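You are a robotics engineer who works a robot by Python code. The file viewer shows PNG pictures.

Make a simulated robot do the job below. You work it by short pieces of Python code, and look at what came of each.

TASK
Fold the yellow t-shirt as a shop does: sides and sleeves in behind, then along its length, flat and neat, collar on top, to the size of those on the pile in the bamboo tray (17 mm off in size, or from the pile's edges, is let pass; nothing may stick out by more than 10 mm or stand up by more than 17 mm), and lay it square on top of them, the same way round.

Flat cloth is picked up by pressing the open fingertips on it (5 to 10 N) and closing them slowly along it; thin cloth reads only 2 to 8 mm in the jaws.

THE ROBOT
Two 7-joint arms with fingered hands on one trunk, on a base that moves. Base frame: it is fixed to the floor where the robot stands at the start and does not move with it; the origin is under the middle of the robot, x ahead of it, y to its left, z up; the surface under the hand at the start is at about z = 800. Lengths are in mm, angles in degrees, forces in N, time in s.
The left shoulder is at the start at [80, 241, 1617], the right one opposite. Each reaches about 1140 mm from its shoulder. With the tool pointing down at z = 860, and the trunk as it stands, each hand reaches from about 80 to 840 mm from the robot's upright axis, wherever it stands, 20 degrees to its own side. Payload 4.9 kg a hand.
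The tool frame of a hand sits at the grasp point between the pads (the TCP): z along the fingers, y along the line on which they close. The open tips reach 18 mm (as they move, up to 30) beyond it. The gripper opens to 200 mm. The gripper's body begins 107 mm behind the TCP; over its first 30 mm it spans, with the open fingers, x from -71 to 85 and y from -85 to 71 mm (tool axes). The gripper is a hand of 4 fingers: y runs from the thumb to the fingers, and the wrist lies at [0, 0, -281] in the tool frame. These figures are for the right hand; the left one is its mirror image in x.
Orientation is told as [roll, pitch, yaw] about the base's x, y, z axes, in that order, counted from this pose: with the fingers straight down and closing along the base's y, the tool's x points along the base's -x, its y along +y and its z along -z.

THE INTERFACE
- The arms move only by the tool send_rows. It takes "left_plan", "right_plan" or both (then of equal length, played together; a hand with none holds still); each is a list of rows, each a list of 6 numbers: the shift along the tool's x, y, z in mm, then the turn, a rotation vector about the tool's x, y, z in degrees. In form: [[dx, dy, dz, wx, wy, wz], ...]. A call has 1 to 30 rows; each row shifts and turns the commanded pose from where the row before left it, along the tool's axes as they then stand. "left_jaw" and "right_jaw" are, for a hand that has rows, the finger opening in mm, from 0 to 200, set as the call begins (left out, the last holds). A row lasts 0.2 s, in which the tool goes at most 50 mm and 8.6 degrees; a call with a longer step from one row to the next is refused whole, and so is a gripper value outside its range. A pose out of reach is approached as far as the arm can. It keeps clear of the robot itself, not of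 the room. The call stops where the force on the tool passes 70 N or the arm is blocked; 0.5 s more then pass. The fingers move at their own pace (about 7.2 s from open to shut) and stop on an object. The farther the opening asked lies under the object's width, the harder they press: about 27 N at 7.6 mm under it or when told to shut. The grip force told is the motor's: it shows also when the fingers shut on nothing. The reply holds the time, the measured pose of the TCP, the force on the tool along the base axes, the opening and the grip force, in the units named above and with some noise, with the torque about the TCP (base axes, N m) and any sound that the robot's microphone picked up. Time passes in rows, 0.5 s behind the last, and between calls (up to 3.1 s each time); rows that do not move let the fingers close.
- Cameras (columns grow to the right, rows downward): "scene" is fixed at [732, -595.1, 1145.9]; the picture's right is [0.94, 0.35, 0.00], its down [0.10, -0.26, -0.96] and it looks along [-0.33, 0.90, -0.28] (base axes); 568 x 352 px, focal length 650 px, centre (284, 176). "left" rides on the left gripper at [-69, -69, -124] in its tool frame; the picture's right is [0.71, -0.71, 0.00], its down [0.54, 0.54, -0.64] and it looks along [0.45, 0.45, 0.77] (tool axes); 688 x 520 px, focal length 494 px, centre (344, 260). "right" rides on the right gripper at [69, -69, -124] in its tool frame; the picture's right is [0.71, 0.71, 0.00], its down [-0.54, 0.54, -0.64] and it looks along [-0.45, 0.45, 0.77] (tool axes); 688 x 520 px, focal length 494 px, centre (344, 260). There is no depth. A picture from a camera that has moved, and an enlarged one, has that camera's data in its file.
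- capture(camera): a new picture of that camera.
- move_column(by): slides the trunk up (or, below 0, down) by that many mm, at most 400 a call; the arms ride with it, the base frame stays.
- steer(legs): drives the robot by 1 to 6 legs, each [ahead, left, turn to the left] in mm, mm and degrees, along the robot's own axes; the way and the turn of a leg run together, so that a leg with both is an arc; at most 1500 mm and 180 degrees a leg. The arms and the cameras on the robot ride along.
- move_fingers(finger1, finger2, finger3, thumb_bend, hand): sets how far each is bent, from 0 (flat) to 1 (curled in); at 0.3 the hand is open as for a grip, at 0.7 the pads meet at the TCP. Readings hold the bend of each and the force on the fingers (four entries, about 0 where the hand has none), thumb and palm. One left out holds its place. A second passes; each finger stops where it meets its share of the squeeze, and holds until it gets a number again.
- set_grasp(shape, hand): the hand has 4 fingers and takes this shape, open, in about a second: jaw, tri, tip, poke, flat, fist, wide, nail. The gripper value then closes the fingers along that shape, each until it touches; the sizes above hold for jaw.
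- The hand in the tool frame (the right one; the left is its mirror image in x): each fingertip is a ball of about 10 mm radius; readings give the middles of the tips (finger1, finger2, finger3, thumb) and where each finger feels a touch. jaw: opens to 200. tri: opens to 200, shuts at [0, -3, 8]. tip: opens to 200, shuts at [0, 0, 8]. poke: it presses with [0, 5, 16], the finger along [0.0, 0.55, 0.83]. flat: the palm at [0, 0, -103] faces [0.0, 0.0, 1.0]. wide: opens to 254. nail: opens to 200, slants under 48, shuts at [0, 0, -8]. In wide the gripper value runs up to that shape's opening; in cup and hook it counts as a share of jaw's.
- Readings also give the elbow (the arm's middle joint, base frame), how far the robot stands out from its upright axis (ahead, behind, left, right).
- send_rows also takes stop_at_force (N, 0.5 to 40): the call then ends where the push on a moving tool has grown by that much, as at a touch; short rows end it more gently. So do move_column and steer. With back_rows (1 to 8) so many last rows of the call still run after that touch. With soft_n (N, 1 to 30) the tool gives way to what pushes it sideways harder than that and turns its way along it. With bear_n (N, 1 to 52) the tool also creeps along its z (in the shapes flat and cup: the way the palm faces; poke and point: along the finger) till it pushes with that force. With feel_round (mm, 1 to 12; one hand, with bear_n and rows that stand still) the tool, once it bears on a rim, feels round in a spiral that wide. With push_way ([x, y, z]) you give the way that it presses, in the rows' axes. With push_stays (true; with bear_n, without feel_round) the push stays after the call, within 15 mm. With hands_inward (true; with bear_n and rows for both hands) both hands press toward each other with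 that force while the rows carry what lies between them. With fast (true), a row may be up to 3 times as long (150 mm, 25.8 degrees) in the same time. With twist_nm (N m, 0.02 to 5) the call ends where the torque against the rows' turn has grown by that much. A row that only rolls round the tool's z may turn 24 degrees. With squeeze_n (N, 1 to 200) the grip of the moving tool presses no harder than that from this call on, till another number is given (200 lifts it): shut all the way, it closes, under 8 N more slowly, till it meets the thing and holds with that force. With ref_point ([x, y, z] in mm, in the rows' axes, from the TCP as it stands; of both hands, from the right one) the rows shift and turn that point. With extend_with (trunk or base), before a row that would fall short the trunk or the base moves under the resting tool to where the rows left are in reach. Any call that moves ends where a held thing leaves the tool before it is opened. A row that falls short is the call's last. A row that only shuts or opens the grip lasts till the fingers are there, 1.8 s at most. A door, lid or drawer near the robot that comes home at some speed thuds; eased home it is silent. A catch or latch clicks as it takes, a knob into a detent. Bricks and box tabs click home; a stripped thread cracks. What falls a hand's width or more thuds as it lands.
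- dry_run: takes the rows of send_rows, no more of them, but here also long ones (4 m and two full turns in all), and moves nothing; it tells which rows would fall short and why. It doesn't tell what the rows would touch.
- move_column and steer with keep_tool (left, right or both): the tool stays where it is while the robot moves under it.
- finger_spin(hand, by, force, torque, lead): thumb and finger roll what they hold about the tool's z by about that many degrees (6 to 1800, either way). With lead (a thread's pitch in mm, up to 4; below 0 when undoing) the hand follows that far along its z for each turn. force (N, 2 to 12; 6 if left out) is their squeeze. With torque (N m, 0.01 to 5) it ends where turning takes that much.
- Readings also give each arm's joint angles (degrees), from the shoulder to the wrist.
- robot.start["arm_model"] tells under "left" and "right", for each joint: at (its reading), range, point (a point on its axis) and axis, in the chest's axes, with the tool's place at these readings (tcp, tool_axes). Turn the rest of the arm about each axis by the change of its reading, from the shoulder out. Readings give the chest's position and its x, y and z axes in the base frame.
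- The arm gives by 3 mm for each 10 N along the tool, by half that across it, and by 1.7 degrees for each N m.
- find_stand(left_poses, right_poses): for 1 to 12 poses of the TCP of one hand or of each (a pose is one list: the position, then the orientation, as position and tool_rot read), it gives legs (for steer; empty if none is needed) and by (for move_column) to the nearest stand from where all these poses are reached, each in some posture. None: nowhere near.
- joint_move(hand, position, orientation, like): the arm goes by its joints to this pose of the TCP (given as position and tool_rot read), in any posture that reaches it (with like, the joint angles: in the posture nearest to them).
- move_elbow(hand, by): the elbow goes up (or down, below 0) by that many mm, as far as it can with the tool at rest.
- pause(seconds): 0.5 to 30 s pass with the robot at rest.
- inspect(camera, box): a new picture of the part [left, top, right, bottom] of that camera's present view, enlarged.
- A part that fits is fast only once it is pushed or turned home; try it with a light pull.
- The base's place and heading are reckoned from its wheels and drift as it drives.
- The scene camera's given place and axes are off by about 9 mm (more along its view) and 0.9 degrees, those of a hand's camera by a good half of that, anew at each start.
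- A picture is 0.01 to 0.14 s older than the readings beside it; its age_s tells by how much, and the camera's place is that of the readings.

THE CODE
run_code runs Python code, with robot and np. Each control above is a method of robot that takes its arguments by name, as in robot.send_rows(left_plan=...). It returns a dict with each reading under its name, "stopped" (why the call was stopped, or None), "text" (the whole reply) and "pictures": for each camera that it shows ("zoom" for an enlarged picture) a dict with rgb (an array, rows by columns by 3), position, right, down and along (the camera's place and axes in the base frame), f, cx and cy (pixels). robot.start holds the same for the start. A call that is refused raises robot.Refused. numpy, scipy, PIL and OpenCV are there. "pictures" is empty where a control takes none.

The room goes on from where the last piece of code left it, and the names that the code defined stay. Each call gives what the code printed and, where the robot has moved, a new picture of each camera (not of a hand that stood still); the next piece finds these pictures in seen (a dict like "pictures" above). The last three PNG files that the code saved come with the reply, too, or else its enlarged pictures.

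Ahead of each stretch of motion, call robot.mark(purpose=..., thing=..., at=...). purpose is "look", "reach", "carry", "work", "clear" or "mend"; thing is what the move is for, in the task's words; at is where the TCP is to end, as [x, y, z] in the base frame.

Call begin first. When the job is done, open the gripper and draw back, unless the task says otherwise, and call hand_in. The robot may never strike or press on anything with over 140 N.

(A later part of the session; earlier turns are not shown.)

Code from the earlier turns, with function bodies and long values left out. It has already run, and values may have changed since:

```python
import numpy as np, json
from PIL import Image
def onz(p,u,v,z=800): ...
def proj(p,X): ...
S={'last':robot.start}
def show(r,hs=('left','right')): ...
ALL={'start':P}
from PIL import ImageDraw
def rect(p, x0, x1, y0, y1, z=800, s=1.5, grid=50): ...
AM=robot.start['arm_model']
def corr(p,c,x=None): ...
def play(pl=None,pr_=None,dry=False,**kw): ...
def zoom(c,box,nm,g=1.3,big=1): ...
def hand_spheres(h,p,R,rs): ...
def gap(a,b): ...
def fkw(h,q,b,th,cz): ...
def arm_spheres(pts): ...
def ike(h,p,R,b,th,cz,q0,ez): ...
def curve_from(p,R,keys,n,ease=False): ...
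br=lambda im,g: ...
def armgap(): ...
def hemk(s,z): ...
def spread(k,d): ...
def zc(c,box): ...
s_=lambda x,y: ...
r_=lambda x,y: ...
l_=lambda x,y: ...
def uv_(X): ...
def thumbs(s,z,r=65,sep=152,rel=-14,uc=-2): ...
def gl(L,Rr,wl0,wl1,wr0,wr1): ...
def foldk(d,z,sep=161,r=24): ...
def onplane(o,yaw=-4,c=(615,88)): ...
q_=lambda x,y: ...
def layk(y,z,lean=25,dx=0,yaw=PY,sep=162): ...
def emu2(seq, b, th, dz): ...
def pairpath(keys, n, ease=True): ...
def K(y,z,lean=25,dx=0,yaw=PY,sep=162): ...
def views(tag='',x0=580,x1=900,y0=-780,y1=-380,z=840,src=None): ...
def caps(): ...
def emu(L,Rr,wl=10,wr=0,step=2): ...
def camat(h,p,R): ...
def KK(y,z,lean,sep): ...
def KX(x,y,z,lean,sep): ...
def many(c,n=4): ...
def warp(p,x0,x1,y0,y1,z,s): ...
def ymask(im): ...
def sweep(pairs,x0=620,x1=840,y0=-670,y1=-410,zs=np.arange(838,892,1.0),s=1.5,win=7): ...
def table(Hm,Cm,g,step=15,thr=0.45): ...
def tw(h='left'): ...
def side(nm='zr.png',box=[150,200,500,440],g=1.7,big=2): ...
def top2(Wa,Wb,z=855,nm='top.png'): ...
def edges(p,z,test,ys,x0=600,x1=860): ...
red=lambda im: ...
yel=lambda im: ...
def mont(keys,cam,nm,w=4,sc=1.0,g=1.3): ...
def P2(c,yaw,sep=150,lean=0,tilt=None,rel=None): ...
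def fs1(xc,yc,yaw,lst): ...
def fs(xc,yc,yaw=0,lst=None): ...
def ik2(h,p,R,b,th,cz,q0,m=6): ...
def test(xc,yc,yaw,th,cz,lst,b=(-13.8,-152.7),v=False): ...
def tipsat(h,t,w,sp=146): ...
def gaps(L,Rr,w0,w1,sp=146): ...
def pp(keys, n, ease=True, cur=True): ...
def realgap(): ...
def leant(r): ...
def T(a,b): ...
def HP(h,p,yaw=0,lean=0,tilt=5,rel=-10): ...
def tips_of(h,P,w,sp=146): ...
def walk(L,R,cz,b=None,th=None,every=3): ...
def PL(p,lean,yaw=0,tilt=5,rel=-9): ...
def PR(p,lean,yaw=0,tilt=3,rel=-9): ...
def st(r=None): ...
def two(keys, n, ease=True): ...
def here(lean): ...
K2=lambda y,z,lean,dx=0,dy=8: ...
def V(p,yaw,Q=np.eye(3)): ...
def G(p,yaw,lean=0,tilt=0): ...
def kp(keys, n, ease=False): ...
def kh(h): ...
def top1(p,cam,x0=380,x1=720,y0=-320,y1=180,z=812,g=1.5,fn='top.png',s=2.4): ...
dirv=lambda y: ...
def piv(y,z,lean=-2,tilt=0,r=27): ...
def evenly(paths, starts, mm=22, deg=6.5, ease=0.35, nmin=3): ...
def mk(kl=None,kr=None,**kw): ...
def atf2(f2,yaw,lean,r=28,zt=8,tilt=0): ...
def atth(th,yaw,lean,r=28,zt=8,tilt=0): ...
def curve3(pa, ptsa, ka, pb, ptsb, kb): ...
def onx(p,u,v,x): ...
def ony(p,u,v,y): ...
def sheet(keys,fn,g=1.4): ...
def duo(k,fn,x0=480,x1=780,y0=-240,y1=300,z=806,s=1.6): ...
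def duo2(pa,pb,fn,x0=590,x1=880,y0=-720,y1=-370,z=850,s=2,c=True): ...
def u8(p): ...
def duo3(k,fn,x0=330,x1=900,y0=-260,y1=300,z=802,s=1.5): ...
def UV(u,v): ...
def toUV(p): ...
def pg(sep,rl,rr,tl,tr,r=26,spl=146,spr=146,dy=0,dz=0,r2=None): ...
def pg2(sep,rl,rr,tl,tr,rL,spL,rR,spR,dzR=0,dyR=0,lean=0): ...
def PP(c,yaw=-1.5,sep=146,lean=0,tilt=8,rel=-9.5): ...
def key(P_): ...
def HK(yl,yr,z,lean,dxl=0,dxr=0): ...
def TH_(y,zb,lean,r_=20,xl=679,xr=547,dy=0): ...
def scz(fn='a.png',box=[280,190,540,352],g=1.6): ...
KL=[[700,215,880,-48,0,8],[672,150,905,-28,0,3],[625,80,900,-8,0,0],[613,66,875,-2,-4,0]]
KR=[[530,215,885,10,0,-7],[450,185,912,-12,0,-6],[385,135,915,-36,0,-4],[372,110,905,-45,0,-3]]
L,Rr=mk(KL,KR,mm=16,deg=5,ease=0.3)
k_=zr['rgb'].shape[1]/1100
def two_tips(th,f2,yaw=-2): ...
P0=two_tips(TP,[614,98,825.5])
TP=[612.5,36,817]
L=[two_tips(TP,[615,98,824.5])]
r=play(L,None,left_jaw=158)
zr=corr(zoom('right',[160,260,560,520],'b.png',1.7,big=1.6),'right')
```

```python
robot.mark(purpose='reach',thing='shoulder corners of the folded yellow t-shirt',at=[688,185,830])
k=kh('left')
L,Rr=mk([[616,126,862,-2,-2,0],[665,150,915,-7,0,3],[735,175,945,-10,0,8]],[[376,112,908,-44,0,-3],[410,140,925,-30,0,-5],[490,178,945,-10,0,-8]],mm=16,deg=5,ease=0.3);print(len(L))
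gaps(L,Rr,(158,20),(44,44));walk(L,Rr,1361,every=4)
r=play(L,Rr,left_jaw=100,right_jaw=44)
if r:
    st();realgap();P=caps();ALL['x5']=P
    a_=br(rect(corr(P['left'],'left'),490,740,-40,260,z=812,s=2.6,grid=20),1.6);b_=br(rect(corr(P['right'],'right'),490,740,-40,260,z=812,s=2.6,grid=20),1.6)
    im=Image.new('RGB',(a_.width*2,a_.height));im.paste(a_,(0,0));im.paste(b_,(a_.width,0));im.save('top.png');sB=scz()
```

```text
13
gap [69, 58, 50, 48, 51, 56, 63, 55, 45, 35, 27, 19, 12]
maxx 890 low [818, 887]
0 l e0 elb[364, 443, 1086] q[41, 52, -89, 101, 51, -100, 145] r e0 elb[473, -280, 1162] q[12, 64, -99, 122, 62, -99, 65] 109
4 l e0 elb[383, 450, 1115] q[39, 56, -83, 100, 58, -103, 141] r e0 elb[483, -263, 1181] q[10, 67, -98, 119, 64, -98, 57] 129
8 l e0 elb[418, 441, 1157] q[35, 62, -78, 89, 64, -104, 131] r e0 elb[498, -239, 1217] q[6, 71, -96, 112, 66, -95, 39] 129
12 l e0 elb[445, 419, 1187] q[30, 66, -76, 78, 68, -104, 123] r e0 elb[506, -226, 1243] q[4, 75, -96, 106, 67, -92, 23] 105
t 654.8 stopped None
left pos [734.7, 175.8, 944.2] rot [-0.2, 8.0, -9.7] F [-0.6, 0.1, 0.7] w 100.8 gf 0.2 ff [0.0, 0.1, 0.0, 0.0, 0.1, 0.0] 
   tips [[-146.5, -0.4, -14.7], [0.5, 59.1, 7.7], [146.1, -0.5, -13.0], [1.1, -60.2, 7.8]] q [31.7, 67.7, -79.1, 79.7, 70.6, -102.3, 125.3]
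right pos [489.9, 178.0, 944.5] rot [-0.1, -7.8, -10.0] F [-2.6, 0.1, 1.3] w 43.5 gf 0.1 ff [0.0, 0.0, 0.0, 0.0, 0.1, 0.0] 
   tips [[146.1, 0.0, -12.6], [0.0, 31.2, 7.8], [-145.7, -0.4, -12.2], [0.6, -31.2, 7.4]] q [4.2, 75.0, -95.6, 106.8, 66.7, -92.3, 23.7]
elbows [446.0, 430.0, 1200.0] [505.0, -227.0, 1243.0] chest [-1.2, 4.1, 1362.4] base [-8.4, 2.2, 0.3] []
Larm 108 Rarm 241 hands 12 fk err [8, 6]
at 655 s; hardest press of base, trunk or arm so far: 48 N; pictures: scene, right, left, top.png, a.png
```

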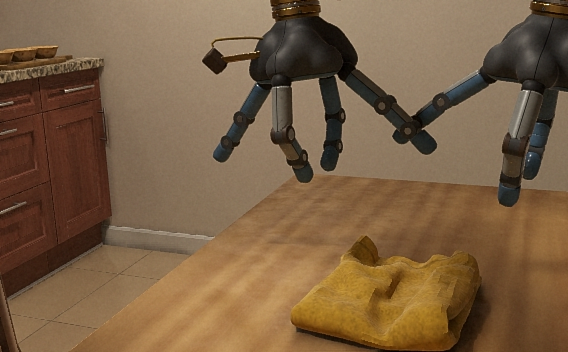

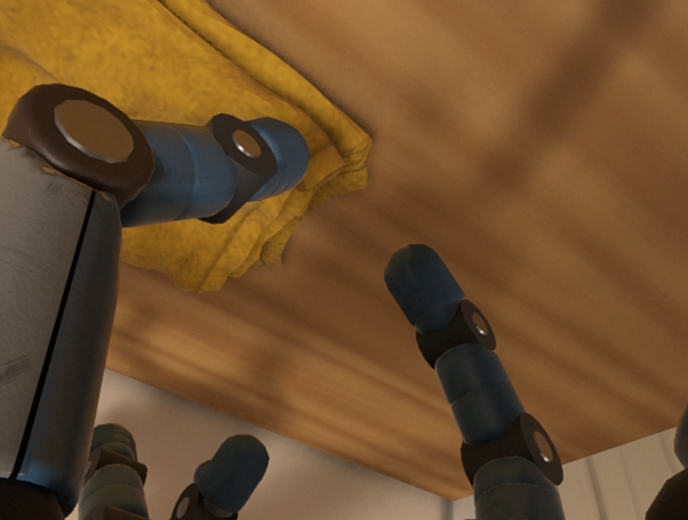

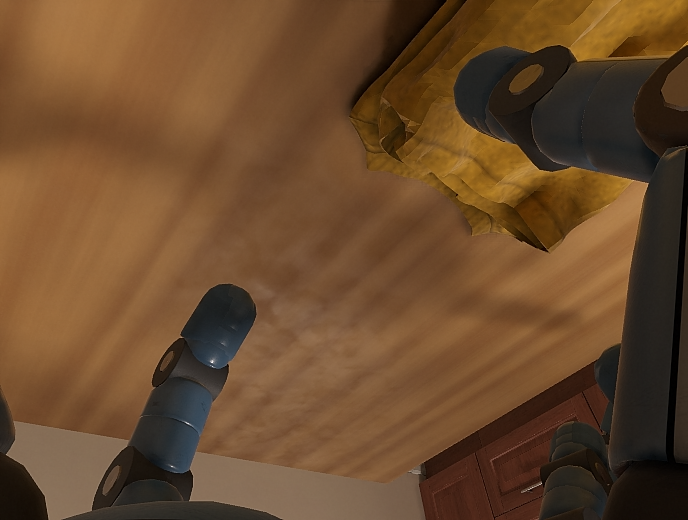

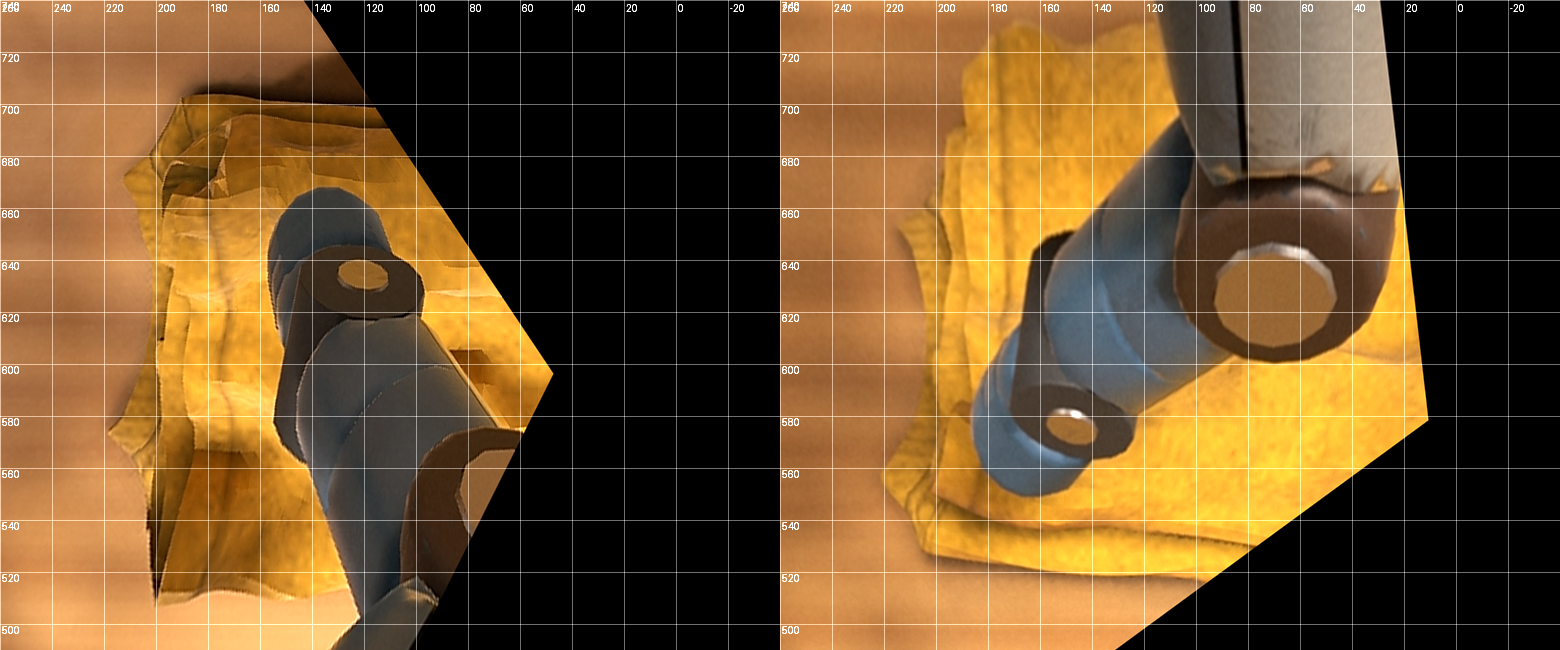

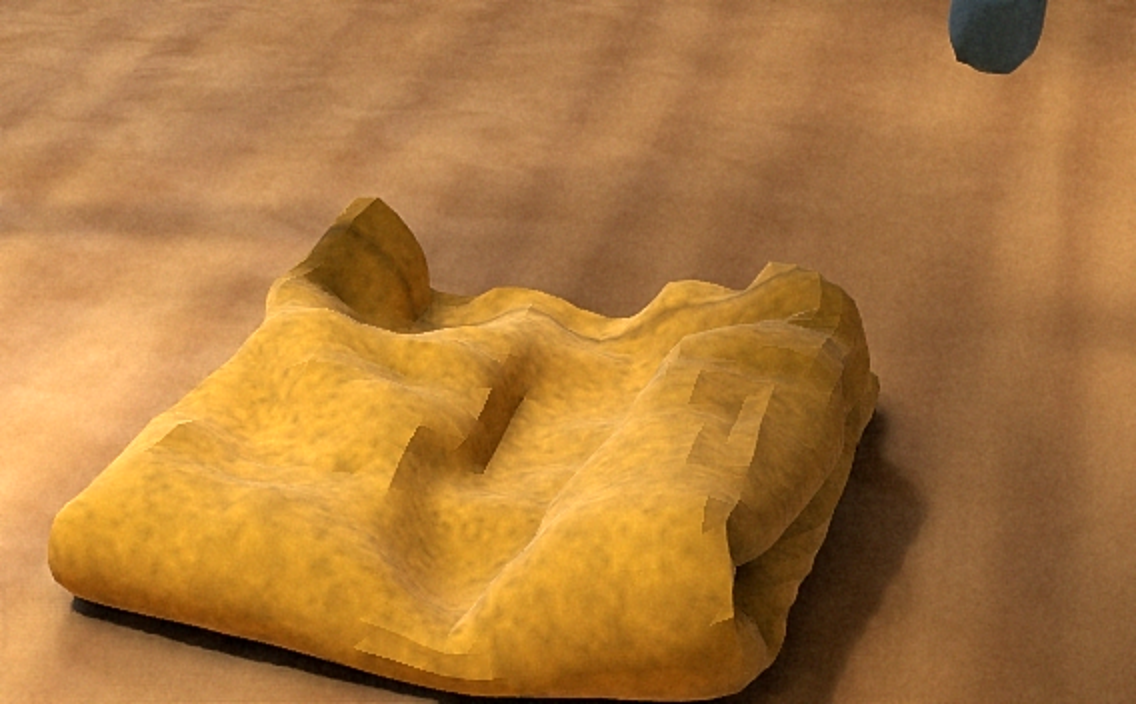

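```python
ql=corr(P['left'],'left');qr=corr(P['right'],'right')
print('table end',[onz(ql,*p,800).round().tolist() for p in [(20,422),(130,437),(260,460),(388,483)]],[onz(qr,*p,800).round().tolist() for p in [(455,500),(560,463),(670,432),(250,410)]])
s_=corr(seen['scene'],'scene');print('cabinet foot',[onz(s_,*p,0).round().tolist() for p in [(107,245),(10,300),(210,250)]])
def tabgap(H,ye=0,xe=-1e4):
    dy=np.maximum(H[:,1]-ye,0);dz=np.maximum(H[:,2]-800,0);dx=np.maximum(xe-H[:,0],0)
    d=np.sqrt(dx**2+dy**2+dz**2);ins=(d==0)
    d=np.where(ins,-np.minimum(ye-H[:,1],800-H[:,2]),d);return (d-H[:,3]).min()
def byth(h,th,lean,tilt,rel,r_,yaw=0,zt=8):
    R=HP(h,[0,0,0],yaw,lean,tilt,rel)[1];return (np.array(th,float)-R@np.array([0,-r_,zt]),R)
stg=[(30,146),(22,146),(12,146),(12,138),(12,130),(12,123),(12,116)]
for rel in (-10,-12,10):
 for lean in (35,45,55):
  for tl,tr in ((8,8),(10,12),(12,12),(8,16),(14,14),(16,8),(10,18)):
    G_=[];T_=[]
    for r_,sp in stg:
        a=byth('left',[74,0,818],lean,tl,rel,r_);b=byth('right',[-74,0,818],lean,tr,rel,r_)
        HA=hand_spheres('left',*a,[sp,r_]*2);HB=hand_spheres('right',*b,[sp,r_]*2);G_.append(gap(HA,HB));T_.append((tabgap(HA),tabgap(HB)))
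    T_=np.array(T_);print(rel,lean,(tl,tr),'hands',np.round(G_).astype(int).tolist(),'table L',T_[:,0].min().round(),'R',T_[:,1].min().round())
```

```text
table end [[778.0, 639.0, 800.0], [674.0, 629.0, 800.0], [517.0, 629.0, 800.0], [310.0, 631.0, 800.0]] [[921.0, 640.0, 800.0], [743.0, 634.0, 800.0], [619.0, 645.0, 800.0], [899.0, 307.0, 800.0]]
cabinet foot [[-1098.0, 1874.0, 0.0], [-1116.0, 1244.0, 0.0], [-593.0, 1972.0, 0.0]]
-10 35 (8, 8) hands [6, 2, -4, -3, -1, 3, 8] table L 1.0 R 7.0
-10 35 (10, 12) hands [7, 6, 1, 2, 3, 6, 6] table L -2.0 R 4.0
-10 35 (12, 12) hands [8, 8, 4, 5, 6, 6, 5] table L -5.0 R 4.0
-10 35 (8, 16) hands [5, 1, -2, -2, 1, 5, 7] table L 1.0 R -1.0
-10 35 (14, 14) hands [7, 7, 7, 6, 5, 5, 4] table L -9.0 R 1.0
-10 35 (16, 8) hands [7, 4, -1, -1, 1, 6, 6] table L -13.0 R 7.0
-10 35 (10, 18) hands [8, 6, 2, 3, 4, 7, 6] table L -2.0 R -3.0
-10 45 (8, 8) hands [6, 2, -4, -3, -1, 3, 8] table L 4.0 R 3.0
-10 45 (10, 12) hands [7, 6, 1, 2, 3, 6, 6] table L -0.0 R -3.0
-10 45 (12, 12) hands [8, 8, 4, 5, 6, 6, 5] table L -4.0 R -3.0
-10 45 (8, 16) hands [5, 1, -2, -2, 1, 5, 7] table L 4.0 R -8.0
-10 45 (14, 14) hands [7, 7, 7, 6, 5, 5, 4] table L -8.0 R -5.0
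-10 45 (16, 8) hands [7, 4, -1, -1, 1, 6, 6] table L -11.0 R 3.0
-10 45 (10, 18) hands [8, 6, 2, 3, 4, 7, 6] table L -0.0 R -11.0
-10 55 (8, 8) hands [6, 2, -4, -3, -1, 3, 8] table L 2.0 R -3.0
-10 55 (10, 12) hands [7, 6, 1, 2, 3, 6, 6] table L 0.0 R -9.0
-10 55 (12, 12) hands [8, 8, 4, 5, 6, 6, 5] table L -3.0 R -9.0
-10 55 (8, 16) hands [5, 1, -2, -2, 1, 5, 7] table L 2.0 R -15.0
-10 55 (14, 14) hands [7, 7, 7, 6, 5, 5, 4] table L -6.0 R -12.0
-10 55 (16, 8) hands [7, 4, -1, -1, 1, 6, 6] table L -9.0 R -3.0
-10 55 (10, 18) hands [8, 6, 2, 3, 4, 7, 6] table L 0.0 R -18.0
-12 35 (8, 8) hands [2, -2, -8, -6, -2, 2, 8] table L 4.0 R 7.0
-12 35 (10, 12) hands [5, 1, -4, -1, 2, 5, 10] table L 0.0 R 7.0
-12 35 (12, 12) hands [9, 5, 0, 2, 5, 8, 11] table L -3.0 R 7.0
-12 35 (8, 16) hands [1, -2, -6, -3, 0, 4, 10] table L 4.0 R 3.0
-12 35 (14, 14) hands [12, 8, 4, 6, 9, 11, 11] table L -6.0 R 5.0
-12 35 (16, 8) hands [5, 1, -5, -2, 1, 5, 10] table L -10.0 R 7.0
-12 35 (10, 18) hands [5, 2, -2, 1, 3, 7, 12] table L 0.0 R 1.0
-12 45 (8, 8) hands [2, -2, -8, -6, -2, 2, 8] table L 5.0 R 6.0
-12 45 (10, 12) hands [5, 1, -4, -1, 2, 5, 10] table L 3.0 R 0.0
-12 45 (12, 12) hands [9, 5, 0, 2, 5, 8, 11] table L -0.0 R 0.0
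-12 45 (8, 16) hands [1, -2, -6, -3, 0, 4, 10] table L 5.0 R -5.0
-12 45 (14, 14) hands [12, 8, 4, 6, 9, 11, 11] table L -4.0 R -2.0
-12 45 (16, 8) hands [5, 1, -5, -2, 1, 5, 10] table L -8.0 R 6.0
-12 45 (10, 18) hands [5, 2, -2, 1, 3, 7, 12] table L 3.0 R -8.0
-12 55 (8, 8) hands [2, -2, -8, -6, -2, 2, 8] table L 2.0 R -0.0
-12 55 (10, 12) hands [5, 1, -4, -1, 2, 5, 10] table L 2.0 R -7.0
-12 55 (12, 12) hands [9, 5, 0, 2, 5, 8, 11] table L 1.0 R -7.0
-12 55 (8, 16) hands [1, -2, -6, -3, 0, 4, 10] table L 2.0 R -13.0
-12 55 (14, 14) hands [12, 8, 4, 6, 9, 11, 11] table L -2.0 R -10.0
-12 55 (16, 8) hands [5, 1, -5, -2, 1, 5, 10] table L -5.0 R -0.0
-12 55 (10, 18) hands [5, 2, -2, 1, 3, 7, 12] table L 2.0 R -16.0
10 35 (8, 8) hands [6, 2, -4, -3, -1, 3, 8] table L 7.0 R 1.0
10 35 (10, 12) hands [8, 8, 1, 3, 4, 6, 5] table L 6.0 R -5.0
10 35 (12, 12) hands [8, 8, 4, 5, 6, 6, 5] table L 4.0 R -5.0
10 35 (8, 16) hands [7, 4, -1, -1, 1, 6, 6] table L 7.0 R -13.0
10 35 (14, 14) hands [7, 7, 7, 6, 5, 5, 4] table L 1.0 R -9.0
10 35 (16, 8) hands [5, 1, -2, -2, 1, 5, 7] table L -1.0 R 1.0
10 35 (10, 18) hands [8, 8, 3, 4, 5, 6, 6] table L 6.0 R -18.0
10 45 (8, 8) hands [6, 2, -4, -3, -1, 3, 8] table L 3.0 R 4.0
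10 45 (10, 12) hands [8, 8, 1, 3, 4, 6, 5] table L 0.0 R -4.0
10 45 (12, 12) hands [8, 8, 4, 5, 6, 6, 5] table L -3.0 R -4.0
10 45 (8, 16) hands [7, 4, -1, -1, 1, 6, 6] table L 3.0 R -11.0
10 45 (14, 14) hands [7, 7, 7, 6, 5, 5, 4] table L -5.0 R -8.0
10 45 (16, 8) hands [5, 1, -2, -2, 1, 5, 7] table L -8.0 R 4.0
10 45 (10, 18) hands [8, 8, 3, 4, 5, 6, 6] table L 0.0 R -15.0
10 55 (8, 8) hands [6, 2, -4, -3, -1, 3, 8] table L -3.0 R 2.0
10 55 (10, 12) hands [8, 8, 1, 3, 4, 6, 5] table L -6.0 R -3.0
10 55 (12, 12) hands [8, 8, 4, 5, 6, 6, 5] table L -9.0 R -3.0
10 55 (8, 16) hands [7, 4, -1, -1, 1, 6, 6] table L -3.0 R -9.0
10 55 (14, 14) hands [7, 7, 7, 6, 5, 5, 4] table L -12.0 R -6.0
10 55 (16, 8) hands [5, 1, -2, -2, 1, 5, 7] table L -15.0 R 2.0
10 55 (10, 18) hands [8, 8, 3, 4, 5, 6, 6] table L -6.0 R -12.0
at 655 s; hardest press of base, trunk or arm so far: 48 N; pictures: none, as the robot has not moved
```

```python
def chk(poses,b,th,cz,q0=None,pr=True):
    q=q0 or {h:np.array(S['last'][h+'_joint angles']) for h in ('left','right')};q=dict(q);out=[]
    for a,b_ in poses:
        pts={};es=[]
        for h,P_ in (('left',a),('right',b_)):
            for _ in range(2): q[h],e=ik2(h,P_[0],P_[1],b,th,cz,q[h])
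            pts[h]=fkw(h,q[h],b,th,cz)[2];es.append(e)
        HL=hand_spheres('left',*a,[130,15]*2);HR=hand_spheres('right',*b_,[130,15]*2);aL=arm_spheres(pts['left']);aR=arm_spheres(pts['right'])
        g=round(min(gap(aL,np.r_[HR,aR]),gap(aR,HL)))
        out.append(f"  e{es[0]:.0f}/{es[1]:.0f} g{g} L{np.round(q['left']).astype(int).tolist()} elb{np.round(pts['left'][3]).astype(int).tolist()} R{np.round(q['right']).astype(int).tolist()} elb{np.round(pts['right'][3]).astype(int).tolist()}")
    if pr: print('\n'.join(out))
    return q
print(AM['left']['range'],AM['right']['range'])
print('clamp')
for by in (620,700,780):
    print(by);chk([PP([614,175+by-463,826],sep=150,tilt=8,rel=-11) if False else PP([614,662,826],sep=150,tilt=8,rel=-11),PP([614,650,815],sep=150,tilt=13,rel=-11,lean=38),PP([614,560,950],sep=150,tilt=14,rel=-11,lean=10),PP([614,520,1050],sep=150,tilt=14,rel=-11,lean=0)],(-8,by),0,1362)
lay=[PP([725,-425,1055],1.5,150,0,14,-11),PP([728,-520,960],1.5,150,-15,14,-11),PP([731,-604,868],1.5,150,-28,14,-11),PP([731,-660,905],1.5,170,-25,14,-11)]
for b,th in (((-14,-153),-48),((-45,-230),-48),((-82,-380),-35),((-82,-480),-20),((-82,-480),-40)):
  for cz in (1362,1270):
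    print(b,th,cz);chk(lay,b,th,cz)
```

```text
[[-107.0, 107.0], [-66.0, 124.0], [-147.0, 147.0], [2.0, 147.0], [-164.0, 164.0], [-115.0, 115.0], [-172.0, 172.0]] [[-107.0, 107.0], [-66.0, 124.0], [-147.0, 147.0], [2.0, 147.0], [-164.0, 164.0], [-115.0, 115.0], [-172.0, 172.0]]
clamp
620
  e0/0 g89 L[21, 59, -83, 75, 65, -93, 130] elb[448, 963, 1140] R[22, 70, -109, 107, 57, -79, 16] elb[474, 262, 1201]
  e0/0 g39 L[30, 47, -70, 67, 83, -84, 100] elb[385, 996, 1070] R[-4, 72, -113, 86, 64, -105, 16] elb[488, 447, 1208]
  e0/0 g131 L[12, 65, -72, 71, 78, -98, 132] elb[482, 911, 1186] R[29, 79, -104, 123, 61, -96, 17] elb[472, 199, 1267]
  e0/0 g130 L[3, 75, -71, 66, 81, -108, 139] elb[509, 844, 1262] R[42, 82, -92, 132, 69, -94, 11] elb[427, 112, 1300]
700
  e0/0 g98 L[11, 60, -81, 68, 66, -91, 133] elb[465, 977, 1149] R[32, 73, -114, 114, 56, -77, 13] elb[452, 269, 1217]
  e0/0 g62 L[21, 48, -68, 65, 83, -80, 104] elb[404, 1030, 1074] R[6, 74, -118, 96, 63, -104, 17] elb[498, 453, 1220]
  e0/0 g137 L[2, 67, -71, 63, 78, -95, 133] elb[490, 920, 1201] R[40, 83, -108, 128, 60, -91, 13] elb[436, 205, 1294]
  e0/0 g132 L[-8, 78, -70, 53, 80, -105, 137] elb[502, 841, 1282] R[54, 86, -95, 135, 70, -88, 4] elb[367, 122, 1330]
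780
  e0/0 g101 L[0, 63, -79, 58, 68, -89, 134] elb[473, 981, 1165] R[41, 76, -118, 118, 56, -73, 8] elb[419, 282, 1241]
  e0/0 g81 L[12, 49, -65, 59, 83, -76, 107] elb[423, 1055, 1085] R[15, 76, -123, 104, 60, -102, 17] elb[496, 462, 1236]
  e0/0 g134 L[-9, 70, -69, 49, 79, -93, 131] elb[486, 917, 1225] R[50, 87, -111, 131, 59, -85, 7] elb[386, 220, 1326]
  e0/0 g123 L[-23, 82, -70, 30, 79, -102, 130] elb[467, 813, 1315] R[65, 91, -97, 136, 72, -80, -5] elb[296, 150, 1366]
(-14, -153) -48 1362
  e0/0 g143 L[50, 73, -69, 71, 80, -109, 148] elb[652, -76, 1248] R[-7, 84, -86, 77, 75, -80, -44] elb[222, -635, 1318]
  e0/0 g131 L[21, 77, -76, 26, 74, -105, 135] elb[590, -288, 1274] R[0, 73, -82, 64, 83, -73, -65] elb[179, -665, 1239]
  e85/0 g136 L[9, 67, -42, 22, 33, -103, 136] elb[533, -338, 1220] R[-8, 68, -71, 28, 95, -73, -97] elb[208, -611, 1206]
  e104/0 g145 L[3, 68, -9, 22, 3, -103, 131] elb[515, -362, 1234] R[-5, 71, -72, 29, 94, -76, -98] elb[200, -636, 1229]
(-14, -153) -48 1270
  e0/0 g146 L[51, 84, -73, 71, 92, -109, 150] elb[666, -71, 1236] R[-7, 89, -81, 77, 79, -87, -45] elb[226, -634, 1269]
  e0/0 g128 L[25, 85, -84, 34, 87, -109, 140] elb[612, -264, 1235] R[0, 78, -78, 68, 85, -79, -62] elb[182, -676, 1187]
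  e72/0 g123 L[11, 75, -56, 22, 49, -109, 138] elb[547, -342, 1177] R[-2, 71, -71, 42, 93, -78, -87] elb[186, -654, 1139]
  e94/0 g134 L[7, 75, -34, 22, 29, -109, 136] elb[535, -360, 1190] R[0, 75, -71, 40, 93, -81, -89] elb[181, -670, 1167]
(-45, -230) -48 1362
  e0/0 g133 L[58, 74, -72, 73, 82, -109, 142] elb[622, -95, 1254] R[-16, 84, -86, 70, 75, -80, -42] elb[230, -649, 1322]
  e0/0 g130 L[33, 76, -79, 40, 76, -107, 137] elb[599, -278, 1261] R[-8, 74, -82, 61, 82, -71, -61] elb[185, -697, 1243]
  e64/0 g128 L[16, 68, -55, 22, 43, -104, 133] elb[529, -383, 1222] R[-13, 67, -71, 30, 94, -70, -91] elb[196, -656, 1203]
  e81/0 g133 L[10, 68, -23, 22, 15, -105, 129] elb[514, -408, 1232] R[-8, 70, -73, 34, 92, -73, -91] elb[182, -690, 1222]
(-45, -230) -48 1270
  e0/0 g135 L[58, 85, -75, 72, 94, -109, 145] elb[634, -89, 1243] R[-17, 90, -82, 69, 79, -86, -43] elb[233, -647, 1275]
  e0/0 g128 L[36, 85, -86, 45, 88, -109, 140] elb[614, -262, 1234] R[-7, 79, -78, 64, 84, -78, -58] elb[189, -708, 1192]
  e50/0 g115 L[17, 77, -70, 22, 60, -109, 134] elb[543, -388, 1182] R[-7, 71, -71, 43, 92, -75, -81] elb[179, -699, 1138]
  e71/0 g123 L[14, 77, -56, 22, 49, -109, 134] elb[535, -403, 1197] R[-4, 74, -71, 44, 92, -79, -83] elb[170, -722, 1162]
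(-82, -380) -35 1362
  e0/0 g107 L[50, 77, -72, 65, 81, -109, 129] elb[555, -154, 1272] R[-18, 85, -87, 67, 74, -81, -30] elb[283, -716, 1326]
  e0/0 g107 L[27, 77, -80, 36, 74, -106, 126] elb[548, -332, 1269] R[-4, 73, -84, 69, 77, -69, -42] elb[234, -812, 1241]
  e58/0 g110 L[11, 69, -59, 22, 44, -103, 126] elb[495, -435, 1222] R[2, 63, -79, 57, 86, -63, -65] elb[192, -832, 1169]
  e73/0 g119 L[5, 68, -30, 22, 18, -105, 122] elb[483, -461, 1232] R[7, 66, -79, 62, 85, -67, -64] elb[178, -869, 1188]
(-82, -380) -35 1270
  e0/0 g107 L[51, 87, -78, 64, 94, -109, 131] elb[563, -148, 1261] R[-18, 90, -83, 67, 77, -87, -31] elb[285, -714, 1280]
  e0/0 g106 L[29, 85, -87, 41, 86, -109, 130] elb[561, -313, 1237] R[-3, 78, -80, 72, 79, -76, -40] elb[241, -820, 1190]
  e44/0 g102 L[12, 77, -74, 22, 61, -108, 127] elb[509, -438, 1183] R[4, 68, -76, 64, 86, -69, -59] elb[194, -856, 1111]
  e62/0 g106 L[9, 77, -58, 22, 47, -109, 126] elb[501, -457, 1197] R[9, 71, -76, 67, 86, -73, -59] elb[181, -888, 1133]
(-82, -480) -20 1362
  e0/0 g76 L[34, 78, -71, 53, 78, -109, 118] elb[512, -212, 1285] R[-9, 85, -88, 74, 72, -84, -17] elb[356, -777, 1325]
  e4/0 g60 L[9, 78, -77, 22, 69, -103, 114] elb[500, -401, 1280] R[8, 73, -88, 82, 71, -70, -25] elb[308, -901, 1236]
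  e66/0 g92 L[0, 68, -53, 22, 35, -102, 120] elb[462, -461, 1220] R[20, 61, -87, 77, 77, -59, -45] elb[241, -953, 1152]
  e80/0 g101 L[-7, 68, -24, 22, 10, -103, 117] elb[451, -490, 1231] R[25, 65, -87, 82, 78, -64, -44] elb[226, -992, 1175]
(-82, -480) -20 1270
  e0/0 g80 L[35, 89, -79, 53, 92, -109, 120] elb[518, -205, 1273] R[-10, 87, -78, 73, 71, -94, -20] elb[358, -770, 1255]
  e0/0 g69 L[12, 86, -89, 27, 84, -108, 117] elb[512, -383, 1243] R[8, 74, -77, 85, 70, -81, -25] elb[312, -898, 1155]
  e52/0 g89 L[1, 77, -71, 22, 55, -106, 122] elb[477, -462, 1182] R[20, 61, -76, 83, 74, -71, -41] elb[243, -957, 1067]
  e69/0 g95 L[-4, 76, -45, 22, 33, -109, 120] elb[467, -485, 1191] R[24, 64, -76, 87, 75, -76, -41] elb[230, -991, 1088]
(-82, -480) -40 1362
  e0/0 g98 L[68, 77, -77, 74, 84, -109, 125] elb[539, -174, 1274] R[-36, 86, -86, 51, 74, -80, -32] elb[272, -704, 1332]
  e0/0 g116 L[51, 75, -85, 59, 76, -108, 131] elb[568, -307, 1255] R[-20, 75, -83, 60, 77, -68, -40] elb[244, -827, 1249]
  e9/0 g97 L[24, 72, -86, 22, 68, -103, 123] elb[532, -505, 1228] R[-13, 64, -78, 52, 84, -60, -60] elb[204, -867, 1175]
  e21/0 g109 L[21, 73, -74, 22, 60, -105, 123] elb[529, -525, 1245] R[-6, 66, -79, 59, 83, -65, -58] elb[190, -912, 1192]
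(-82, -480) -40 1270
  e0/0 g98 L[69, 88, -80, 73, 96, -109, 127] elb[546, -168, 1264] R[-37, 90, -81, 51, 74, -87, -34] elb[273, -701, 1279]
  e0/0 g114 L[52, 85, -89, 63, 88, -109, 133] elb[579, -294, 1236] R[-19, 78, -77, 64, 76, -76, -38] elb[250, -834, 1190]
  e0/0 g105 L[28, 80, -96, 31, 81, -108, 127] elb[556, -479, 1191] R[-10, 67, -73, 61, 82, -68, -54] elb[206, -889, 1110]
  e9/0 g101 L[21, 82, -91, 22, 79, -109, 124] elb[540, -528, 1210] R[-5, 70, -74, 65, 82, -72, -53] elb[194, -927, 1129]
at 655 s; hardest press of base, trunk or arm so far: 48 N; pictures: none, as the robot has not moved
```

```python
for b,th in (((-85,-420),-55),((-85,-480),-52),((-85,-480),-65),((-85,-560),-45),((-85,-560),-58)):
  for cz in (1330,1250):
    print(b,th,cz);chk(lay,b,th,cz)
```

```text
(-85, -420) -55 1330
  e0/0 g106 L[86, 80, -78, 80, 89, -109, 130] elb[558, -153, 1265] R[-51, 88, -84, 37, 77, -80, -47] elb[212, -617, 1319]
  e0/0 g123 L[69, 78, -87, 67, 81, -109, 136] elb[594, -280, 1243] R[-37, 78, -79, 43, 82, -70, -57] elb[193, -722, 1245]
  e0/3 g120 L[45, 75, -93, 36, 76, -106, 131] elb[576, -463, 1212] R[-37, 70, -67, 22, 91, -66, -83] elb[182, -717, 1198]
  e1/0 g115 L[36, 78, -90, 22, 77, -106, 125] elb[557, -531, 1236] R[-30, 72, -69, 31, 88, -70, -79] elb[170, -769, 1208]
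(-85, -420) -55 1250
  e0/0 g105 L[86, 90, -80, 79, 99, -109, 131] elb[562, -150, 1257] R[-52, 93, -81, 35, 77, -85, -49] elb[211, -608, 1278]
  e0/0 g122 L[70, 88, -91, 69, 92, -109, 138] elb[601, -274, 1232] R[-36, 82, -75, 46, 82, -76, -54] elb[196, -732, 1199]
  e0/0 g118 L[49, 83, -100, 45, 87, -109, 135] elb[594, -436, 1191] R[-32, 74, -68, 33, 90, -71, -74] elb[178, -756, 1141]
  e0/0 g115 L[40, 86, -100, 32, 91, -109, 130] elb[579, -500, 1211] R[-27, 76, -69, 39, 88, -75, -72] elb[167, -797, 1157]
(-85, -480) -52 1330
  e0/0 g97 L[87, 81, -79, 80, 89, -109, 126] elb[540, -174, 1269] R[-55, 87, -82, 32, 74, -80, -46] elb[219, -629, 1317]
  e0/0 g119 L[71, 79, -88, 70, 81, -108, 134] elb[582, -291, 1245] R[-37, 77, -77, 45, 78, -70, -50] elb[208, -762, 1238]
  e0/0 g122 L[50, 75, -94, 45, 76, -107, 133] elb[583, -454, 1211] R[-34, 68, -69, 33, 87, -65, -72] elb[186, -788, 1180]
  e0/0 g123 L[43, 77, -91, 36, 78, -107, 130] elb[578, -506, 1233] R[-26, 70, -71, 43, 85, -69, -68] elb[173, -842, 1189]
(-85, -480) -52 1250
  e0/0 g96 L[87, 91, -81, 79, 99, -109, 126] elb[543, -171, 1262] R[-56, 93, -81, 29, 77, -85, -47] elb[216, -619, 1282]
  e0/0 g117 L[72, 88, -91, 72, 91, -109, 135] elb[589, -284, 1233] R[-36, 82, -76, 48, 81, -75, -48] elb[213, -772, 1199]
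  e0/0 g120 L[52, 83, -100, 52, 86, -109, 136] elb[598, -433, 1192] R[-29, 72, -70, 43, 87, -69, -64] elb[186, -822, 1128]
  e0/0 g122 L[45, 86, -100, 43, 90, -109, 133] elb[592, -486, 1215] R[-24, 74, -71, 49, 86, -73, -63] elb[175, -864, 1145]
(-85, -480) -65 1330
  e0/15 g25 L[101, 111, -119, 83, 126, -78, 113] elb[531, -230, 1475] R[-70, 87, -76, 22, 70, -78, -54] elb[173, -579, 1317]
  e0/4 g119 L[82, 105, -128, 77, 118, -79, 128] elb[595, -350, 1421] R[-59, 78, -66, 22, 75, -70, -66] elb[173, -660, 1257]
  e0/25 g149 L[64, 93, -135, 57, 114, -86, 134] elb[614, -490, 1323] R[-52, 68, -49, 22, 73, -66, -81] elb[151, -722, 1189]
  e0/13 g156 L[60, 94, -132, 53, 116, -89, 133] elb[611, -520, 1333] R[-49, 70, -45, 22, 68, -72, -82] elb[153, -744, 1209]
(-85, -480) -65 1250
  e2/18 g27 L[101, 118, -118, 81, 132, -83, 111] elb[515, -242, 1443] R[-70, 92, -73, 22, 69, -83, -55] elb[172, -578, 1277]
  e0/0 g113 L[83, 112, -127, 78, 123, -83, 127] elb[580, -350, 1396] R[-59, 83, -66, 23, 77, -76, -65] elb[178, -664, 1217]
  e0/12 g147 L[65, 101, -134, 63, 118, -89, 134] elb[612, -478, 1307] R[-51, 74, -53, 22, 78, -71, -78] elb[162, -727, 1152]
  e0/4 g154 L[61, 101, -132, 57, 121, -92, 133] elb[608, -509, 1312] R[-48, 77, -53, 22, 76, -76, -80] elb[162, -750, 1173]
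(-85, -560) -45 1330
  e0/0 g79 L[83, 82, -80, 77, 89, -109, 120] elb[517, -206, 1276] R[-59, 89, -84, 23, 76, -80, -43] elb[226, -642, 1324]
  e0/0 g111 L[68, 79, -89, 70, 80, -108, 130] elb[562, -312, 1247] R[-35, 78, -81, 49, 78, -69, -41] elb[240, -821, 1242]
  e0/0 g119 L[48, 75, -95, 48, 74, -107, 131] elb[574, -464, 1211] R[-26, 67, -75, 47, 85, -61, -57] elb[208, -883, 1166]
  e0/0 g122 L[42, 77, -92, 42, 77, -107, 129] elb[575, -509, 1232] R[-19, 69, -77, 55, 83, -65, -54] elb[198, -935, 1181]
(-85, -560) -45 1250
  e0/2 g80 L[83, 92, -82, 76, 99, -109, 120] elb[519, -204, 1268] R[-59, 92, -74, 22, 68, -86, -45] elb[223, -637, 1279]
  e0/0 g110 L[69, 88, -92, 72, 90, -109, 131] elb[568, -305, 1237] R[-35, 79, -70, 52, 72, -78, -40] elb[243, -822, 1179]
  e0/0 g116 L[51, 83, -100, 55, 84, -109, 134] elb[587, -444, 1192] R[-25, 68, -66, 54, 77, -70, -52] elb[209, -896, 1097]
  e0/0 g120 L[44, 86, -99, 48, 89, -109, 132] elb[587, -491, 1215] R[-19, 70, -67, 60, 76, -75, -51] elb[200, -938, 1111]
(-85, -560) -58 1330
  e0/23 g27 L[101, 102, -106, 80, 113, -88, 113] elb[510, -229, 1412] R[-69, 86, -74, 22, 66, -78, -48] elb[184, -628, 1315]
  e0/0 g129 L[84, 97, -115, 77, 104, -88, 129] elb[577, -335, 1370] R[-57, 77, -67, 26, 73, -70, -57] elb[194, -724, 1250]
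  e0/6 g145 L[66, 88, -122, 61, 99, -92, 135] elb[608, -473, 1294] R[-50, 69, -56, 22, 78, -64, -74] elb[179, -778, 1192]
  e0/0 g156 L[62, 90, -119, 57, 102, -94, 134] elb[610, -504, 1308] R[-42, 69, -59, 33, 76, -70, -69] elb[172, -836, 1190]
(-85, -560) -58 1250
  e0/25 g29 L[101, 109, -105, 79, 119, -92, 112] elb[500, -238, 1386] R[-69, 92, -72, 22, 67, -83, -48] elb[183, -629, 1276]
  e0/0 g122 L[85, 105, -114, 79, 111, -91, 127] elb[568, -335, 1349] R[-55, 82, -66, 32, 73, -76, -53] elb[199, -741, 1203]
  e0/0 g145 L[67, 96, -122, 67, 105, -95, 136] elb[608, -461, 1277] R[-46, 72, -59, 31, 80, -70, -67] elb[184, -808, 1135]
  e0/0 g153 L[63, 97, -119, 62, 108, -97, 135] elb[609, -494, 1287] R[-39, 73, -61, 41, 78, -75, -63] elb[175, -862, 1140]
at 655 s; hardest press of base, trunk or arm so far: 48 N; pictures: none, as the robot has not moved
```

```python
im=Image.new('RGB',(688*2,520*2))
for i,(k,c) in enumerate([('look1','right'),('start','right'),('look2','right'),('h1','right')]):
    im.paste(br(Image.fromarray(ALL[k][c]['rgb']),1.4),((i%2)*688,(i//2)*520));print(k,np.round(ALL[k][c]['position']),np.round(ALL[k][c]['along'],2))
im.save('a.png')
for k,v in ALL.items():
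    if isinstance(v,dict):
        for c in ('left','right'):
            if c in v and isinstance(v[c],dict) and 'position' in v[c]:
                p=v[c];u=proj(p,[-85,-750,0]);d=(np.array([-85,-750,0])-np.array(p['position']))@np.array(p['along'])
                if d>0 and 0<u[0]<688 and 0<u[1]<520: print('sees floor',k,c,u.round())
```

```text
look1 [ 602. -103. 1219.] [ 0.11 -0.63 -0.77]
start [ 586. -243. 1121.] [ 0.45  0.45 -0.77]
look2 [ 603. -104. 1073.] [ 0.11 -0.63 -0.77]
h1 [ 716. -206.  984.] [ 0.45  0.45 -0.77]
sees floor look1 right [ 42. 108.]
sees floor look2 right [  7. 133.]
sees floor f5 right [635. 253.]
sees floor r1 right [611. 225.]
sees floor s0 right [627. 244.]
sees floor va left [644. 144.]
sees floor lift2 left [496.  75.]
sees floor u7 right [656. 142.]
at 655 s; hardest press of base, trunk or arm so far: 48 N; pictures: a.png
```

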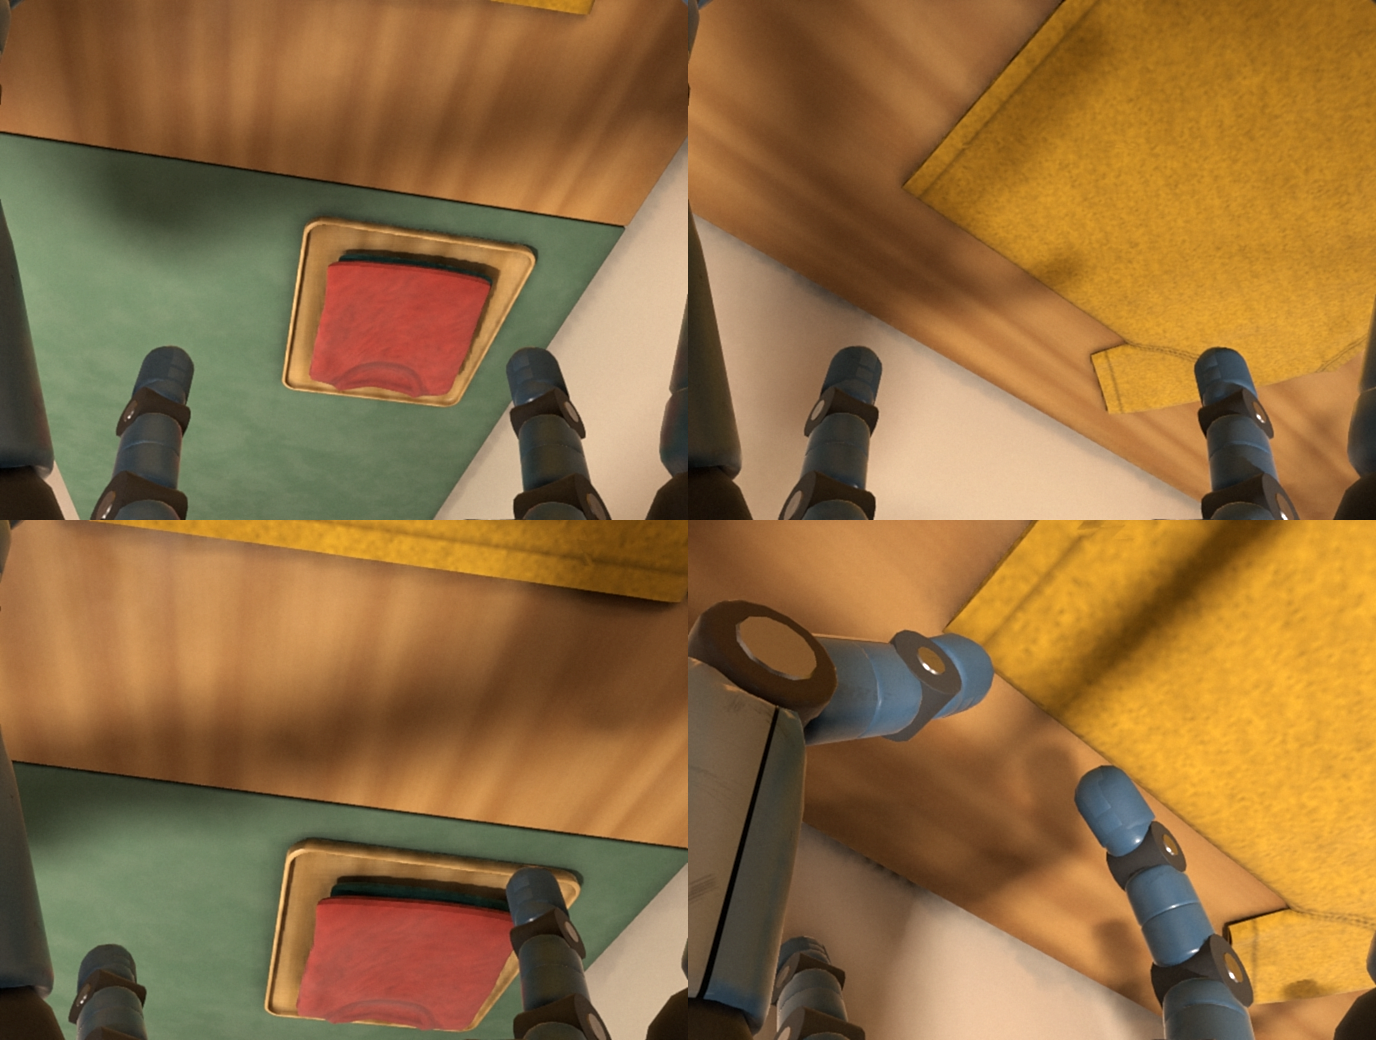

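```python
im=Image.new('RGB',(688*2,520*2))
for i,(k,c) in enumerate([('r1','right'),('va','left'),('lift2','left'),('u7','right')]):
    p=u8(ALL[k][c]);a=br(Image.fromarray(p['rgb']),1.4);d=ImageDraw.Draw(a)
    for t in range(0,360,10):
        X=[-85+320*np.cos(np.radians(t)),-470+320*np.sin(np.radians(t)),0];u=proj(p,X)
        if (np.array(X)-np.array(p['position']))@np.array(p['along'])>0: d.ellipse([u[0]-2,u[1]-2,u[0]+2,u[1]+2],fill=(0,255,0))
    im.paste(a,((i%2)*688,(i//2)*520))
im.save('a.png')
```

```text
at 655 s; hardest press of base, trunk or arm so far: 48 N; pictures: a.png
```

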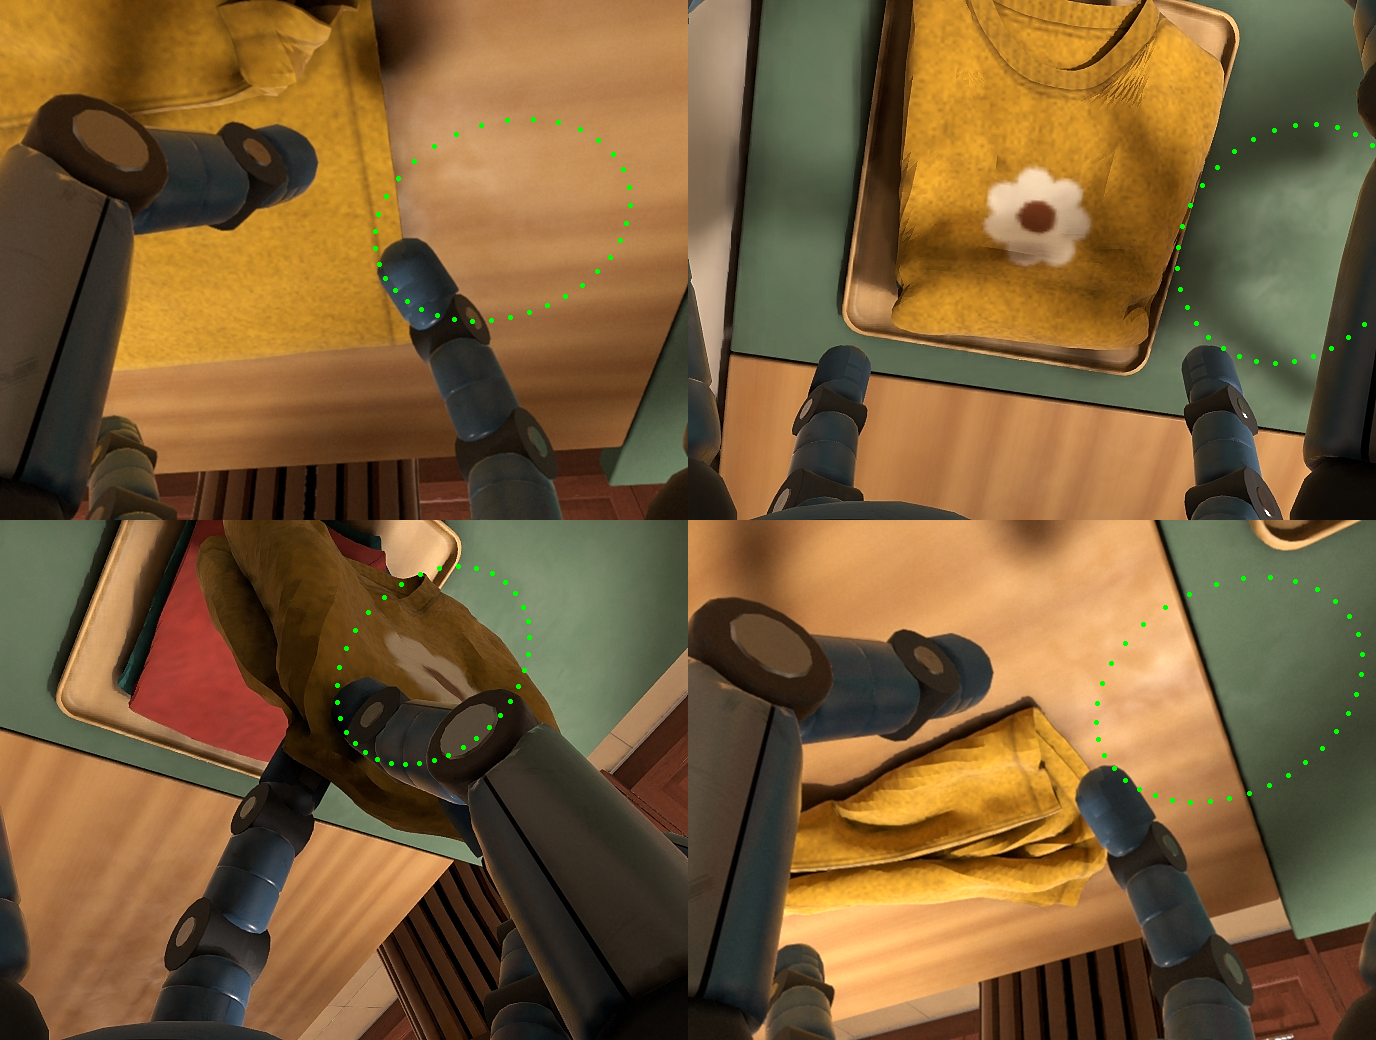

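```python
robot.mark(purpose='reach',thing='shoulder corners of the folded yellow t-shirt',at=[692,187,826])
r=robot.steer(legs=[[0,240,0]],keep_tool='both');show(r);st();print(leant(r));realgap()
P=caps();ALL['x6']=P
a_=br(rect(corr(P['left'],'left'),490,740,-40,260,z=812,s=2.6,grid=20),1.6);b_=br(rect(corr(P['right'],'right'),490,740,-40,260,z=812,s=2.6,grid=20),1.6)
im=Image.new('RGB',(a_.width*2,a_.height));im.paste(a_,(0,0));im.paste(b_,(a_.width,0));im.save('top.png')
```

```text
t 660.3 stopped None
left pos [735.0, 177.5, 945.0] rot [-0.1, 8.0, -9.7] F [-0.7, 0.9, 0.3] w 100.8 gf 0.1 ff [0.0, 0.0, 0.0, 0.0, 0.0, 0.0] 
   tips [[-146.5, -0.4, -14.7], [0.5, 59.1, 7.7], [146.1, -0.5, -13.0], [1.1, -60.2, 7.8]] q [5.0, 70.5, -75.9, 62.8, 71.8, -98.3, 135.2]
right pos [489.5, 179.7, 944.5] rot [0.0, -7.7, -10.0] F [-2.7, 1.1, 0.4] w 43.5 gf 0.0 ff [0.0, 0.0, 0.1, 0.0, 0.0, 0.1] 
   tips [[146.1, 0.0, -12.6], [0.0, 31.2, 7.8], [-145.7, -0.4, -12.2], [0.6, -31.2, 7.4]] q [37.6, 77.7, -104.3, 130.2, 63.6, -89.4, 15.1]
elbows [496.0, 486.0, 1223.0] [442.0, -226.0, 1258.0] chest [-2.6, 244.2, 1362.8] base [-10.9, 243.3, 0.1] []
[]
Larm 148 Rarm 241 hands 12 fk err [10, 8]
at 660 s; hardest press of base, trunk or arm so far: 48 N; pictures: scene, top.png
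```

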